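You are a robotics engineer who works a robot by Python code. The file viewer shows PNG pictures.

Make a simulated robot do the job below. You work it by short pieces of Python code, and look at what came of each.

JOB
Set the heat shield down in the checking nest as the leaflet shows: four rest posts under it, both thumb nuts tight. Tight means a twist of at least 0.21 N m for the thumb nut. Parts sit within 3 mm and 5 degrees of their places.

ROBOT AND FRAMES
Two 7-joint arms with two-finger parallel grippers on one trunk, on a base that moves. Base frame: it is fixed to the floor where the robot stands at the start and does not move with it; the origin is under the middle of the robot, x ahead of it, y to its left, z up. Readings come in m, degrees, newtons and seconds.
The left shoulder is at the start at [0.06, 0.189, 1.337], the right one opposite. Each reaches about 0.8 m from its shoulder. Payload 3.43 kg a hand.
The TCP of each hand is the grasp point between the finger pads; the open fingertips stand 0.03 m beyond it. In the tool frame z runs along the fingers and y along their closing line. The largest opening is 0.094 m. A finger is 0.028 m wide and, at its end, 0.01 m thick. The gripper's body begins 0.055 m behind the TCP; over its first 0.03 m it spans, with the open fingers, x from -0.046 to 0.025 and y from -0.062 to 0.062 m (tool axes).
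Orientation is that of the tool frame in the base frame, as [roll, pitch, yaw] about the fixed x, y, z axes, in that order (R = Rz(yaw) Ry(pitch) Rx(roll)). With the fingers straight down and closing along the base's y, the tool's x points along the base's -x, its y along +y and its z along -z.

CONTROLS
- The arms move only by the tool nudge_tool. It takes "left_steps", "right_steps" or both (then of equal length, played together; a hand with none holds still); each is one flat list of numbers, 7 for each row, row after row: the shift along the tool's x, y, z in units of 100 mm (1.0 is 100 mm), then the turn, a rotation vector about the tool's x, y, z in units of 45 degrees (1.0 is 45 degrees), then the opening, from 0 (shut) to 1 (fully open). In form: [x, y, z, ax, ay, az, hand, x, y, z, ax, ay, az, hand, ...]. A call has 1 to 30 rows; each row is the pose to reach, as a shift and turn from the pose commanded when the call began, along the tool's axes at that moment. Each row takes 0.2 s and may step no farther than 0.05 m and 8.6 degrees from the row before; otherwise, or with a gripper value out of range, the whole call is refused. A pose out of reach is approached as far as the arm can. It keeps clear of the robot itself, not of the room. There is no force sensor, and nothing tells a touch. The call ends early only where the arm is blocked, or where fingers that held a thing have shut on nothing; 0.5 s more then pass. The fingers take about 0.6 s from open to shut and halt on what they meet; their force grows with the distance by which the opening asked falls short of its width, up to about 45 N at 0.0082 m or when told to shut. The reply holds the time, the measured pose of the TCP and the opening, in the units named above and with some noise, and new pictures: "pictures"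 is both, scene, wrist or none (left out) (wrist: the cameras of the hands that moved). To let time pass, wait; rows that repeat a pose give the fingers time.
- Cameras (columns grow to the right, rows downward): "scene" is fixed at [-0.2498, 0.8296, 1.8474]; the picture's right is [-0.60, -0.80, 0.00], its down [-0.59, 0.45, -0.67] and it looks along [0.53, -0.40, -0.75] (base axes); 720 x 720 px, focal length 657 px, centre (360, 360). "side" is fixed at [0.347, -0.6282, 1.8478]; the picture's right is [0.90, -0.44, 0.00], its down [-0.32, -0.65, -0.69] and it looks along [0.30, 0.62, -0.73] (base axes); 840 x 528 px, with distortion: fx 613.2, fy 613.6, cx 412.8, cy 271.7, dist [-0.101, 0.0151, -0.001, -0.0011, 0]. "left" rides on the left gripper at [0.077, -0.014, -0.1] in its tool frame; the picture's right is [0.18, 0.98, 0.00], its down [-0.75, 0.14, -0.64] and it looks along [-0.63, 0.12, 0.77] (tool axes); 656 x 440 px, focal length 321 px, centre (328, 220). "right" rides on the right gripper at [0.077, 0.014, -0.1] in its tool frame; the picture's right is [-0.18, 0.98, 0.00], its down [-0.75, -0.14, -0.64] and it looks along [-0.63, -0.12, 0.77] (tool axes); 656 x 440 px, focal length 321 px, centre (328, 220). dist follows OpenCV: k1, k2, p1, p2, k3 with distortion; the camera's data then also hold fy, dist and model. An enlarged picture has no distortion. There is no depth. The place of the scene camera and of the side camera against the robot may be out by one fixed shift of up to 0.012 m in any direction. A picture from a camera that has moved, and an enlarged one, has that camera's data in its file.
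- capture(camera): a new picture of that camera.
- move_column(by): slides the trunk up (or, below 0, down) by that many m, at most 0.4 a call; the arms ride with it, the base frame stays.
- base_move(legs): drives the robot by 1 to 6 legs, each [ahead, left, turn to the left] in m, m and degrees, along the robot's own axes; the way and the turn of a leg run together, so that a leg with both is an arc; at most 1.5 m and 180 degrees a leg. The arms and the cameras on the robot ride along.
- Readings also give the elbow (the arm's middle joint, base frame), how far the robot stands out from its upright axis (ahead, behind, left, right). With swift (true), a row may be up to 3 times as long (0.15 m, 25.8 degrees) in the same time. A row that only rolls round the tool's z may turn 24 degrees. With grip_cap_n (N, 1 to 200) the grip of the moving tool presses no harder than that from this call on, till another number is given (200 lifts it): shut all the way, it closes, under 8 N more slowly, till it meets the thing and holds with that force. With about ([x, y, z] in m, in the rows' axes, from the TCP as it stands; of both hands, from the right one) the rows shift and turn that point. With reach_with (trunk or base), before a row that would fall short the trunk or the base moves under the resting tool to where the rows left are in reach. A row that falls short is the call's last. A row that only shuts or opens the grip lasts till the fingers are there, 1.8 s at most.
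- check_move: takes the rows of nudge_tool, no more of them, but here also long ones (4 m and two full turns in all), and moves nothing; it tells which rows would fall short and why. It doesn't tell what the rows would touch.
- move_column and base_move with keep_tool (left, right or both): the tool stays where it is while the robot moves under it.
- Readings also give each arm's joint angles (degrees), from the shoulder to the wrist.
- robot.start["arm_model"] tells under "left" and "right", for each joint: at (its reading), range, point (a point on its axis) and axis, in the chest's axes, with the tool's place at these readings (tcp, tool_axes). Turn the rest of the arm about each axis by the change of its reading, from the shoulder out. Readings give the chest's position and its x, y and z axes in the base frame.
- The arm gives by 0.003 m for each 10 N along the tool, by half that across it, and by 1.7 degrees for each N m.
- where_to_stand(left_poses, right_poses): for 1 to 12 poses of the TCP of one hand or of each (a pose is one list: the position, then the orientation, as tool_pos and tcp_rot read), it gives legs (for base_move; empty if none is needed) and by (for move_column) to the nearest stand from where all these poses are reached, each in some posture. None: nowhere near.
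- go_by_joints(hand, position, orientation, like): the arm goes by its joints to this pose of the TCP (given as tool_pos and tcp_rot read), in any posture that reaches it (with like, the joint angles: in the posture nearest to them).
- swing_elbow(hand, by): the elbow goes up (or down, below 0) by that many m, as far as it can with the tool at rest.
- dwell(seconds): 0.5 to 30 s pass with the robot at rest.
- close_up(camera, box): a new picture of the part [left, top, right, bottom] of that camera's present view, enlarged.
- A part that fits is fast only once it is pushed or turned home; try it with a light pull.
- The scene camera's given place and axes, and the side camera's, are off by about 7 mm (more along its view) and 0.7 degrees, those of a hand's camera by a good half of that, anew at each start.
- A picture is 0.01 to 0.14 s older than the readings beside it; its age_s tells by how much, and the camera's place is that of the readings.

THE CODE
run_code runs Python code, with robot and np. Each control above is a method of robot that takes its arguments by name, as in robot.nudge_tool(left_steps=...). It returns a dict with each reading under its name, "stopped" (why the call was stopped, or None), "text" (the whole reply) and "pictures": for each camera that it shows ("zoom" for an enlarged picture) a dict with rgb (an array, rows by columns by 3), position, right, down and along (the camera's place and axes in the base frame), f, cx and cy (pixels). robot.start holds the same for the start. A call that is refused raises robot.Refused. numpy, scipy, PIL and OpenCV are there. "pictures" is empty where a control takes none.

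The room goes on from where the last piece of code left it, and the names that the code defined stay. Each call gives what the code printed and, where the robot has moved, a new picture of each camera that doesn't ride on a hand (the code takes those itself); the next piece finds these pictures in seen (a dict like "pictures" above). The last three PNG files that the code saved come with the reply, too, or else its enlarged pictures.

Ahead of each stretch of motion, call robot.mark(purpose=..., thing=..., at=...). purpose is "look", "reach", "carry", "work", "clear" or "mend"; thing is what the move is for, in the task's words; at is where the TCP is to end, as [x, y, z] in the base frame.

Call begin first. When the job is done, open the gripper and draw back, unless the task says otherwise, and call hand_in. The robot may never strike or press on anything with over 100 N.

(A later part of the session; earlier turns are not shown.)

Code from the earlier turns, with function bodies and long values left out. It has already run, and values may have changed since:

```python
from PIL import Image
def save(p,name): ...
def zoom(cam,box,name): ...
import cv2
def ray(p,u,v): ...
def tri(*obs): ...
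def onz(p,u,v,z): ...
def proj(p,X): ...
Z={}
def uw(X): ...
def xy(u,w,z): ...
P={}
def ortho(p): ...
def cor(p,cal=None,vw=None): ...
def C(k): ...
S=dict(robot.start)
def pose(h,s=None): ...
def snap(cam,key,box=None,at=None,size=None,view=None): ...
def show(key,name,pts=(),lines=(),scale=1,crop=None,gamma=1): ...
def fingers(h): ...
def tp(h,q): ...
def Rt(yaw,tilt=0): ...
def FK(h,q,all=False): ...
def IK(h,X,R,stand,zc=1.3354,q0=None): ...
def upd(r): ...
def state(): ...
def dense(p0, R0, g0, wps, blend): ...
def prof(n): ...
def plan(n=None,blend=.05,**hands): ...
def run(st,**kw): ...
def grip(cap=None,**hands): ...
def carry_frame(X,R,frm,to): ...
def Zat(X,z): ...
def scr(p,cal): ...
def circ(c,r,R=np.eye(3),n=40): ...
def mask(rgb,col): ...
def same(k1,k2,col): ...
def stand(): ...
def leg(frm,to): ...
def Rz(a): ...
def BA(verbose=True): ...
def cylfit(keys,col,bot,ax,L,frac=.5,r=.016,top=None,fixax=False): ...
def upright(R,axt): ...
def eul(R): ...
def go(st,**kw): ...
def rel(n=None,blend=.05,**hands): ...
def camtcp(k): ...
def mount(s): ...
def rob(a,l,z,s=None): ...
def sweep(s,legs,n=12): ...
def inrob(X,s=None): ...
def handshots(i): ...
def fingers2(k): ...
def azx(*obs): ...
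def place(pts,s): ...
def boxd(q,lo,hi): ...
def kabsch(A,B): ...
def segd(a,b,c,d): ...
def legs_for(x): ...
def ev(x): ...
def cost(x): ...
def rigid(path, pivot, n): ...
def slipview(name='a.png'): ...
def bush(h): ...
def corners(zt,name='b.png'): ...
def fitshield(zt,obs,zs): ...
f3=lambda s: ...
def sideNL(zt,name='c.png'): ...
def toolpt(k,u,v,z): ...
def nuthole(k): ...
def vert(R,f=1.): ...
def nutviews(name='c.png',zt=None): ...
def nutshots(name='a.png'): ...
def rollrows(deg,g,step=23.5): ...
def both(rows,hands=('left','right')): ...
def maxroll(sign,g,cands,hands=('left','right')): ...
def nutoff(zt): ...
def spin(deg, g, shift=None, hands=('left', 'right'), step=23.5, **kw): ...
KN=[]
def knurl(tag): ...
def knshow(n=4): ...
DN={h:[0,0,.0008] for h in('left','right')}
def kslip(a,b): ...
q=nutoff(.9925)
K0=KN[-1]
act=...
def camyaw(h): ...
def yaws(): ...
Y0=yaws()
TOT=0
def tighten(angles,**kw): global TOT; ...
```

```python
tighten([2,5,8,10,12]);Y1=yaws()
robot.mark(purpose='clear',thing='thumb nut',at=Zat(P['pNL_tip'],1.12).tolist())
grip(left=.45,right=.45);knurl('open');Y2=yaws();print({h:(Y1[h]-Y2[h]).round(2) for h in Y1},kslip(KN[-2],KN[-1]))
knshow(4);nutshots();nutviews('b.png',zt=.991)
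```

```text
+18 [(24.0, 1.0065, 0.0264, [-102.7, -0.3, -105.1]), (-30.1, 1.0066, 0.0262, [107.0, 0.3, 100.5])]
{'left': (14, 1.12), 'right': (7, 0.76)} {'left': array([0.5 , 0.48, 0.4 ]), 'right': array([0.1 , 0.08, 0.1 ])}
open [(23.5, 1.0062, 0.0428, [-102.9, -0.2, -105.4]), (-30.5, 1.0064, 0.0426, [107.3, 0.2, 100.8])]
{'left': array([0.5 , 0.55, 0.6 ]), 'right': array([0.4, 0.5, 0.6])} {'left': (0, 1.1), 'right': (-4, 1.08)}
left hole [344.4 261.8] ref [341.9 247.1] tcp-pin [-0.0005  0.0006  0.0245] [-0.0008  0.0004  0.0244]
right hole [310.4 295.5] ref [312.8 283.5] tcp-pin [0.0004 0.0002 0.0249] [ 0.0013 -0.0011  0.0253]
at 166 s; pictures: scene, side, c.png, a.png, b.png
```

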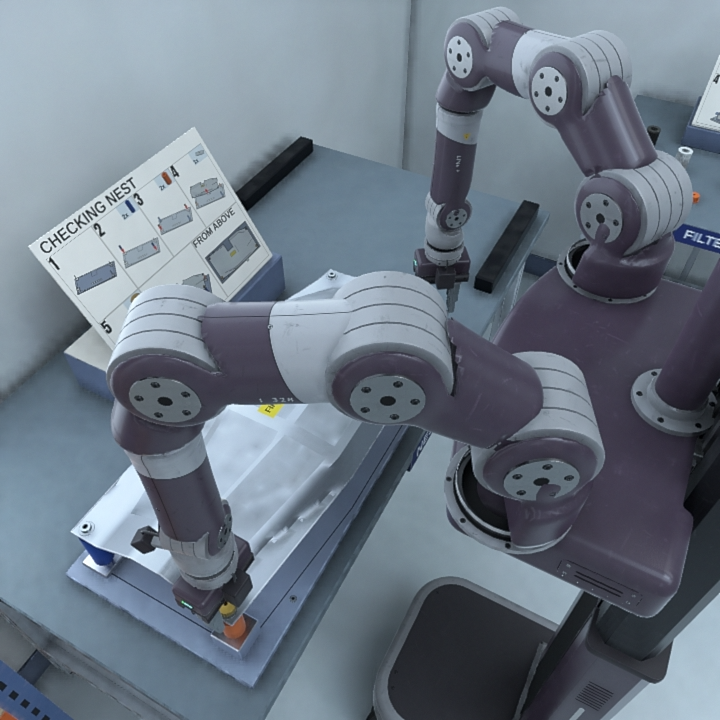

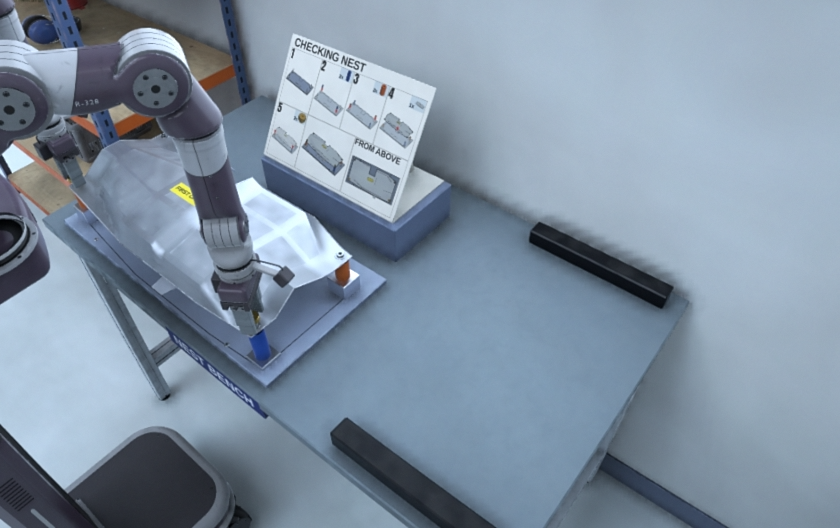

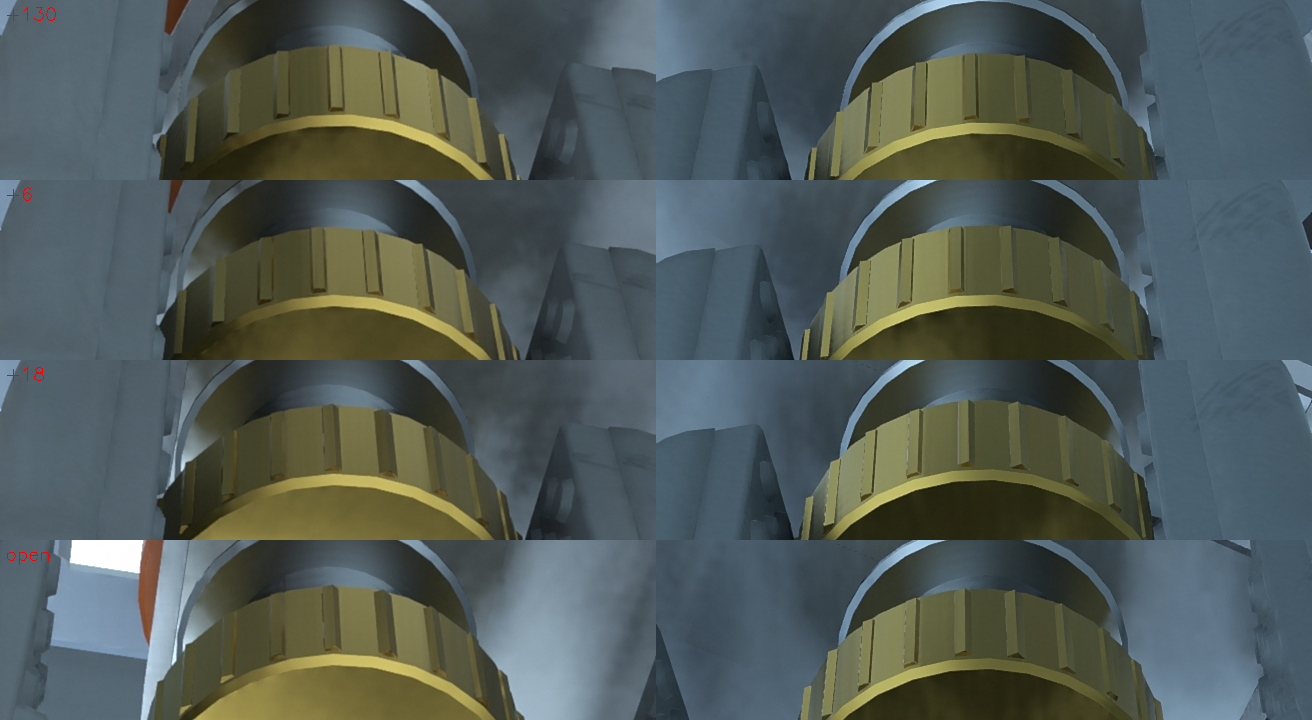

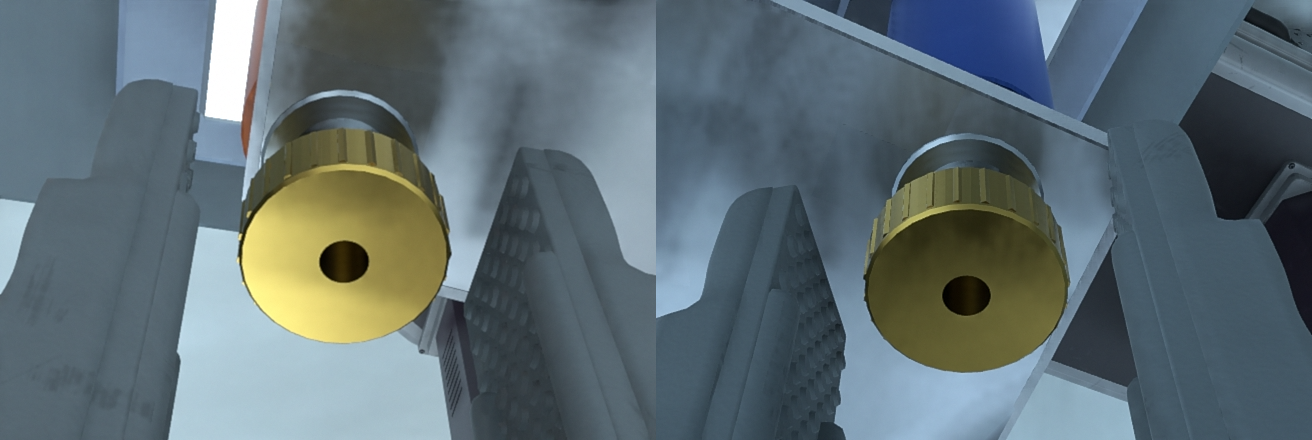

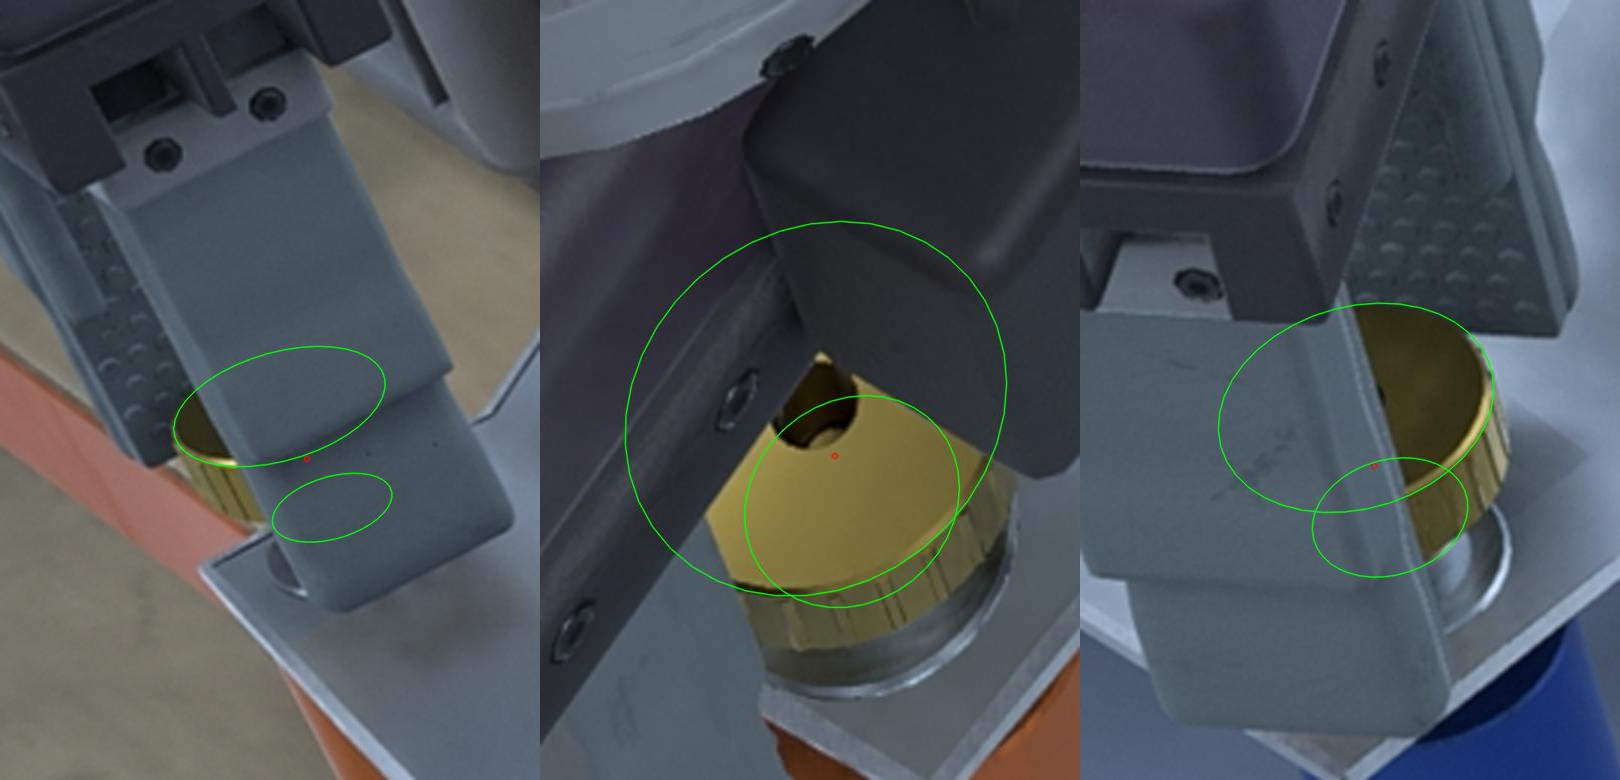

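```python
done=False
for back in(.05,.03,.07,0):
    w={}
    for h,s in(('left',1),('right',-1)):
        p=pose(h)[0];v=Zat(rob(.06,s*.189,0)-p,0);v/=np.linalg.norm(v)
        w[h]=[(p+[0,0,.05],None,.55),(p+[0,0,.14]+v*back,None,1.)]
    st=plan(n=8,blend=.025,**w);t=robot.check_move(**st)['text'];print(back,t)
    if 'every row is in reach' in t: run(st);done=True;break
state()
if done:
    nutviews('a.png',zt=.991)
    snap('side','t1',box=[30,110,430,400]);show('t1','b.png',scale=1.5)
    ims=[]
    for k in('pNL_tip','pNR_tip','pFR_tip'):
        snap('side','t2',at=P[k]-[0,0,.02],size=140);u0,v0=proj(C('t2'),Zat(P[k],.96)).astype(int);ims.append(cv2.resize(np.ascontiguousarray(Z['t2']['rgb'][v0-130:v0+170,u0-90:u0+90]),None,fx=3,fy=3,interpolation=cv2.INTER_CUBIC))
    Image.fromarray(np.hstack(ims)).save('c.png')
```

```text
0.05 left hand would fall short: row 7 (row 7: joint 5 at its end (1 is at the shoulder); short by 0.015 m and 0.0 degrees; another posture of the arm reaches the last pose; with reach_with the robot looks for a place from which the rows are in reach)
0.03 left hand would fall short: row 5, 6, 7, 8 (row 5: joint 7 at its end (1 is at the shoulder); short by 0.024 m and 0.0 degrees; another posture of the arm reaches the last pose; with reach_with the robot looks for a place from which the rows are in reach)
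right hand would fall short: row 7, 8 (row 7: the arm can't take that pose from this posture; short by 0.02 m and 1.0 degrees; another posture of the arm reaches the last pose; with reach_with the robot looks for a place from which the rows are in reach)
0.07 every row is in reach
left [0.0838 0.7073 1.1478] uw [0.0206 0.6082] [180.0, 0.0, 23.4] w 0.0938 [27.1, 35.2, 6.3, 138.5, -103.2, 0.0, -105.0]
right [0.3237 0.1519 1.1469] uw [0.0076 0.0034] [180.0, 0.4, -30.6] w 0.0935 [26.9, 26.9, 20.1, 133.3, 107.2, 0.1, 101.2]
t 168.2 base [-0.0556, 0.3087, 24.6] chest [-0.0521, 0.309, 1.3982] [-0.2687  0.3026]
at 168 s; pictures: scene, side, a.png, b.png, c.png
```

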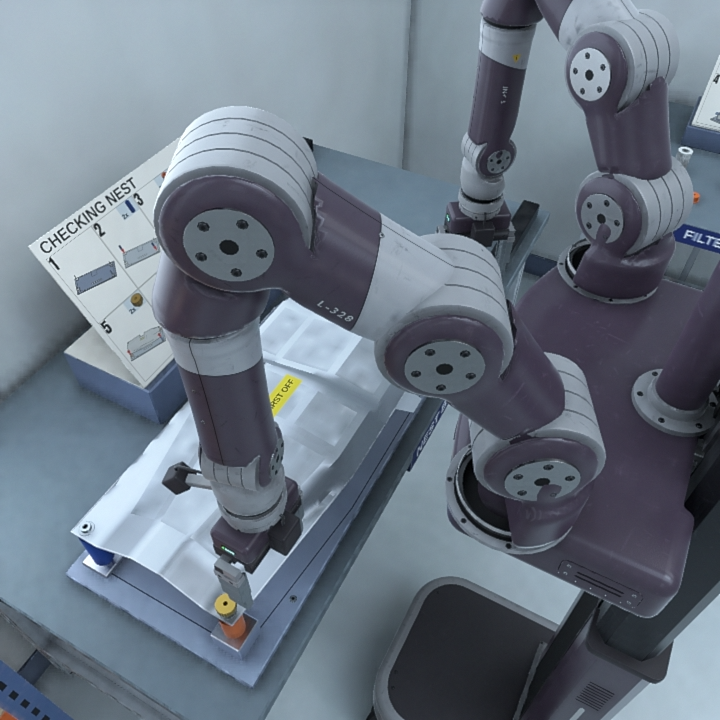

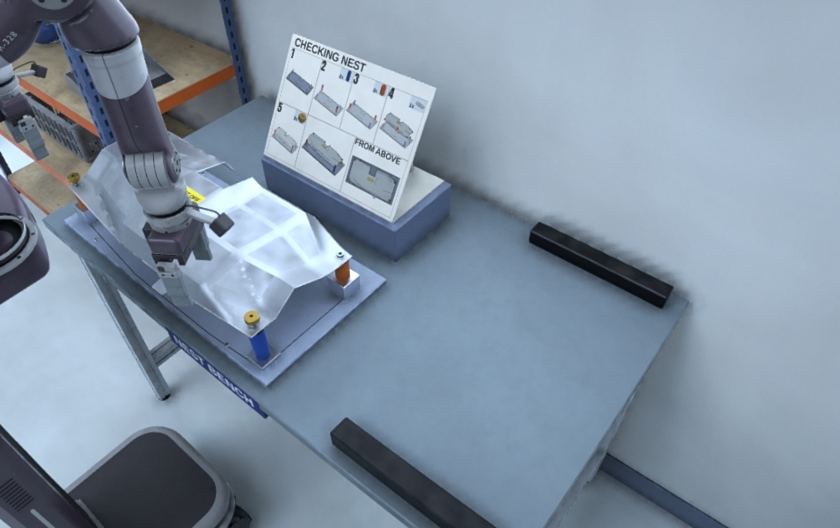

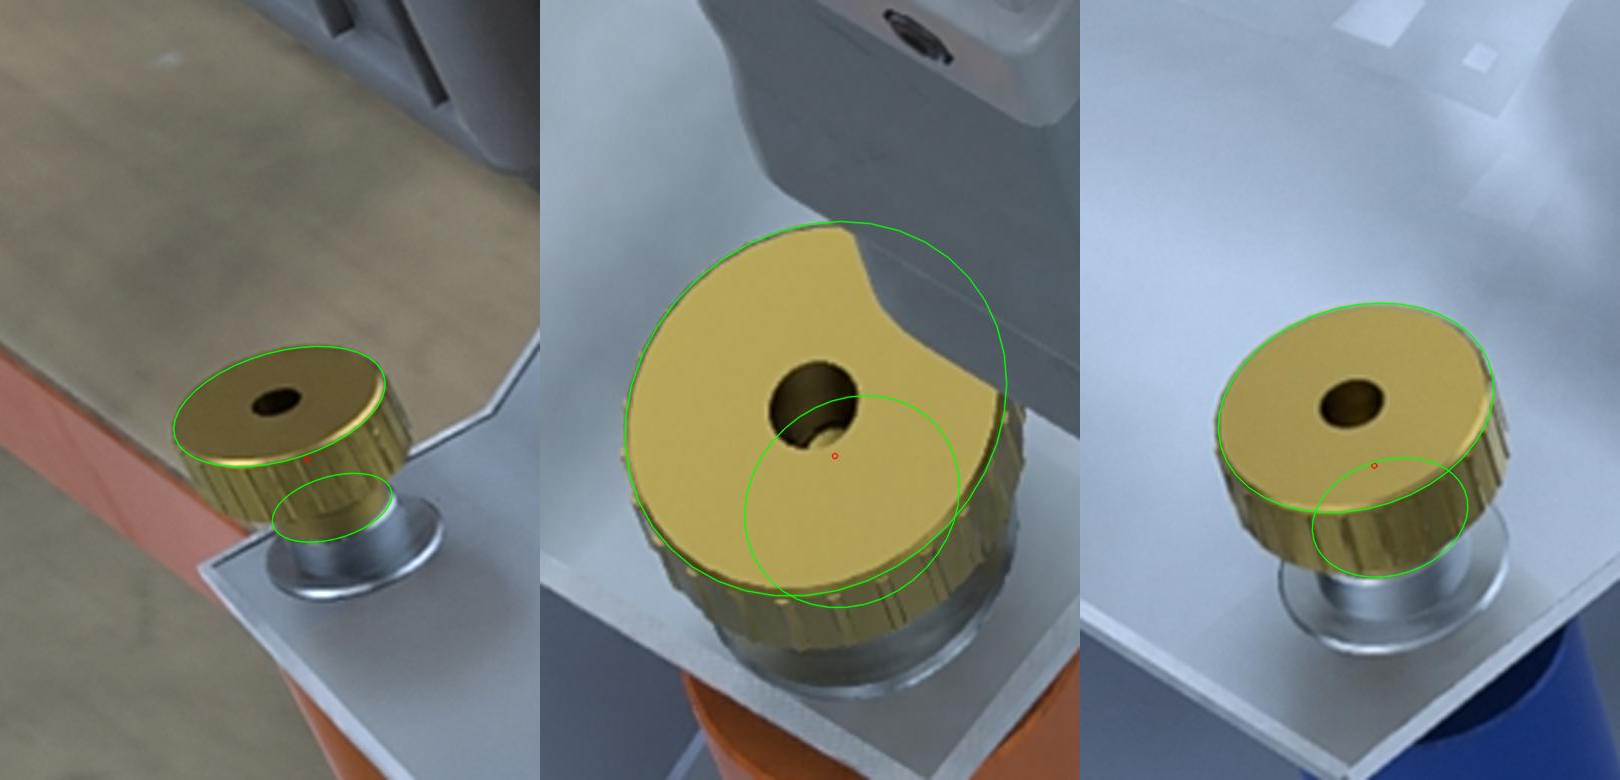

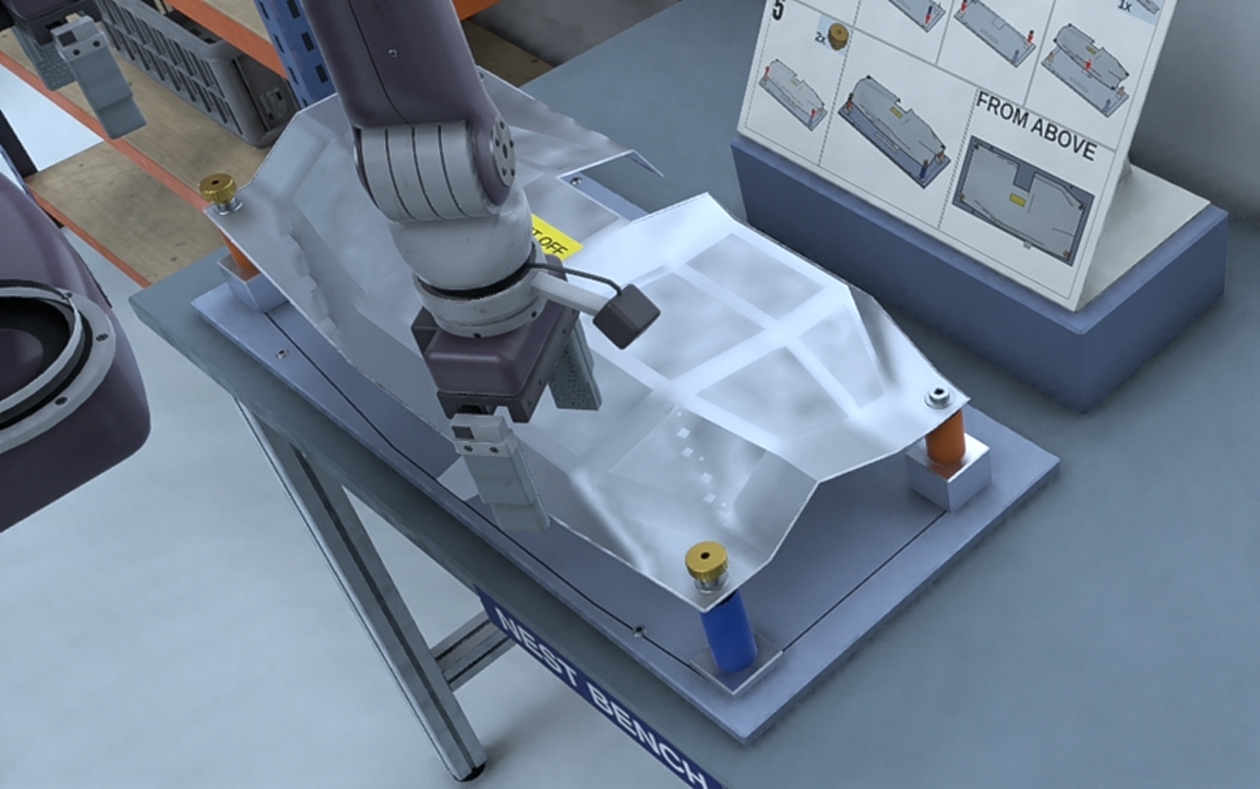

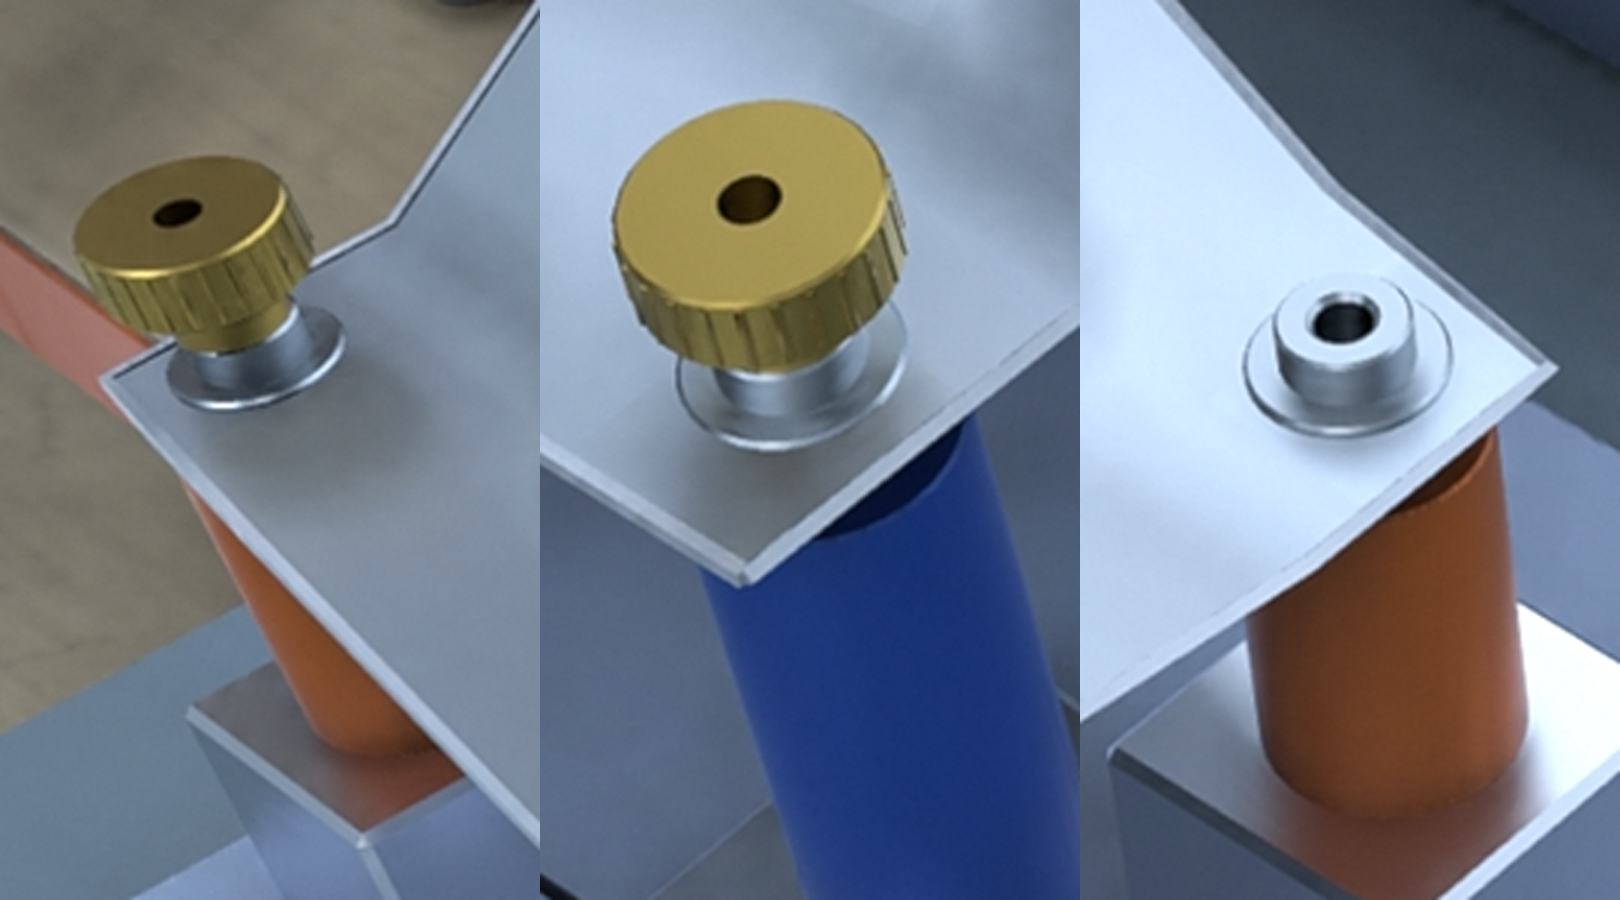

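Request:
hand_in()

```text
Handed in.
```

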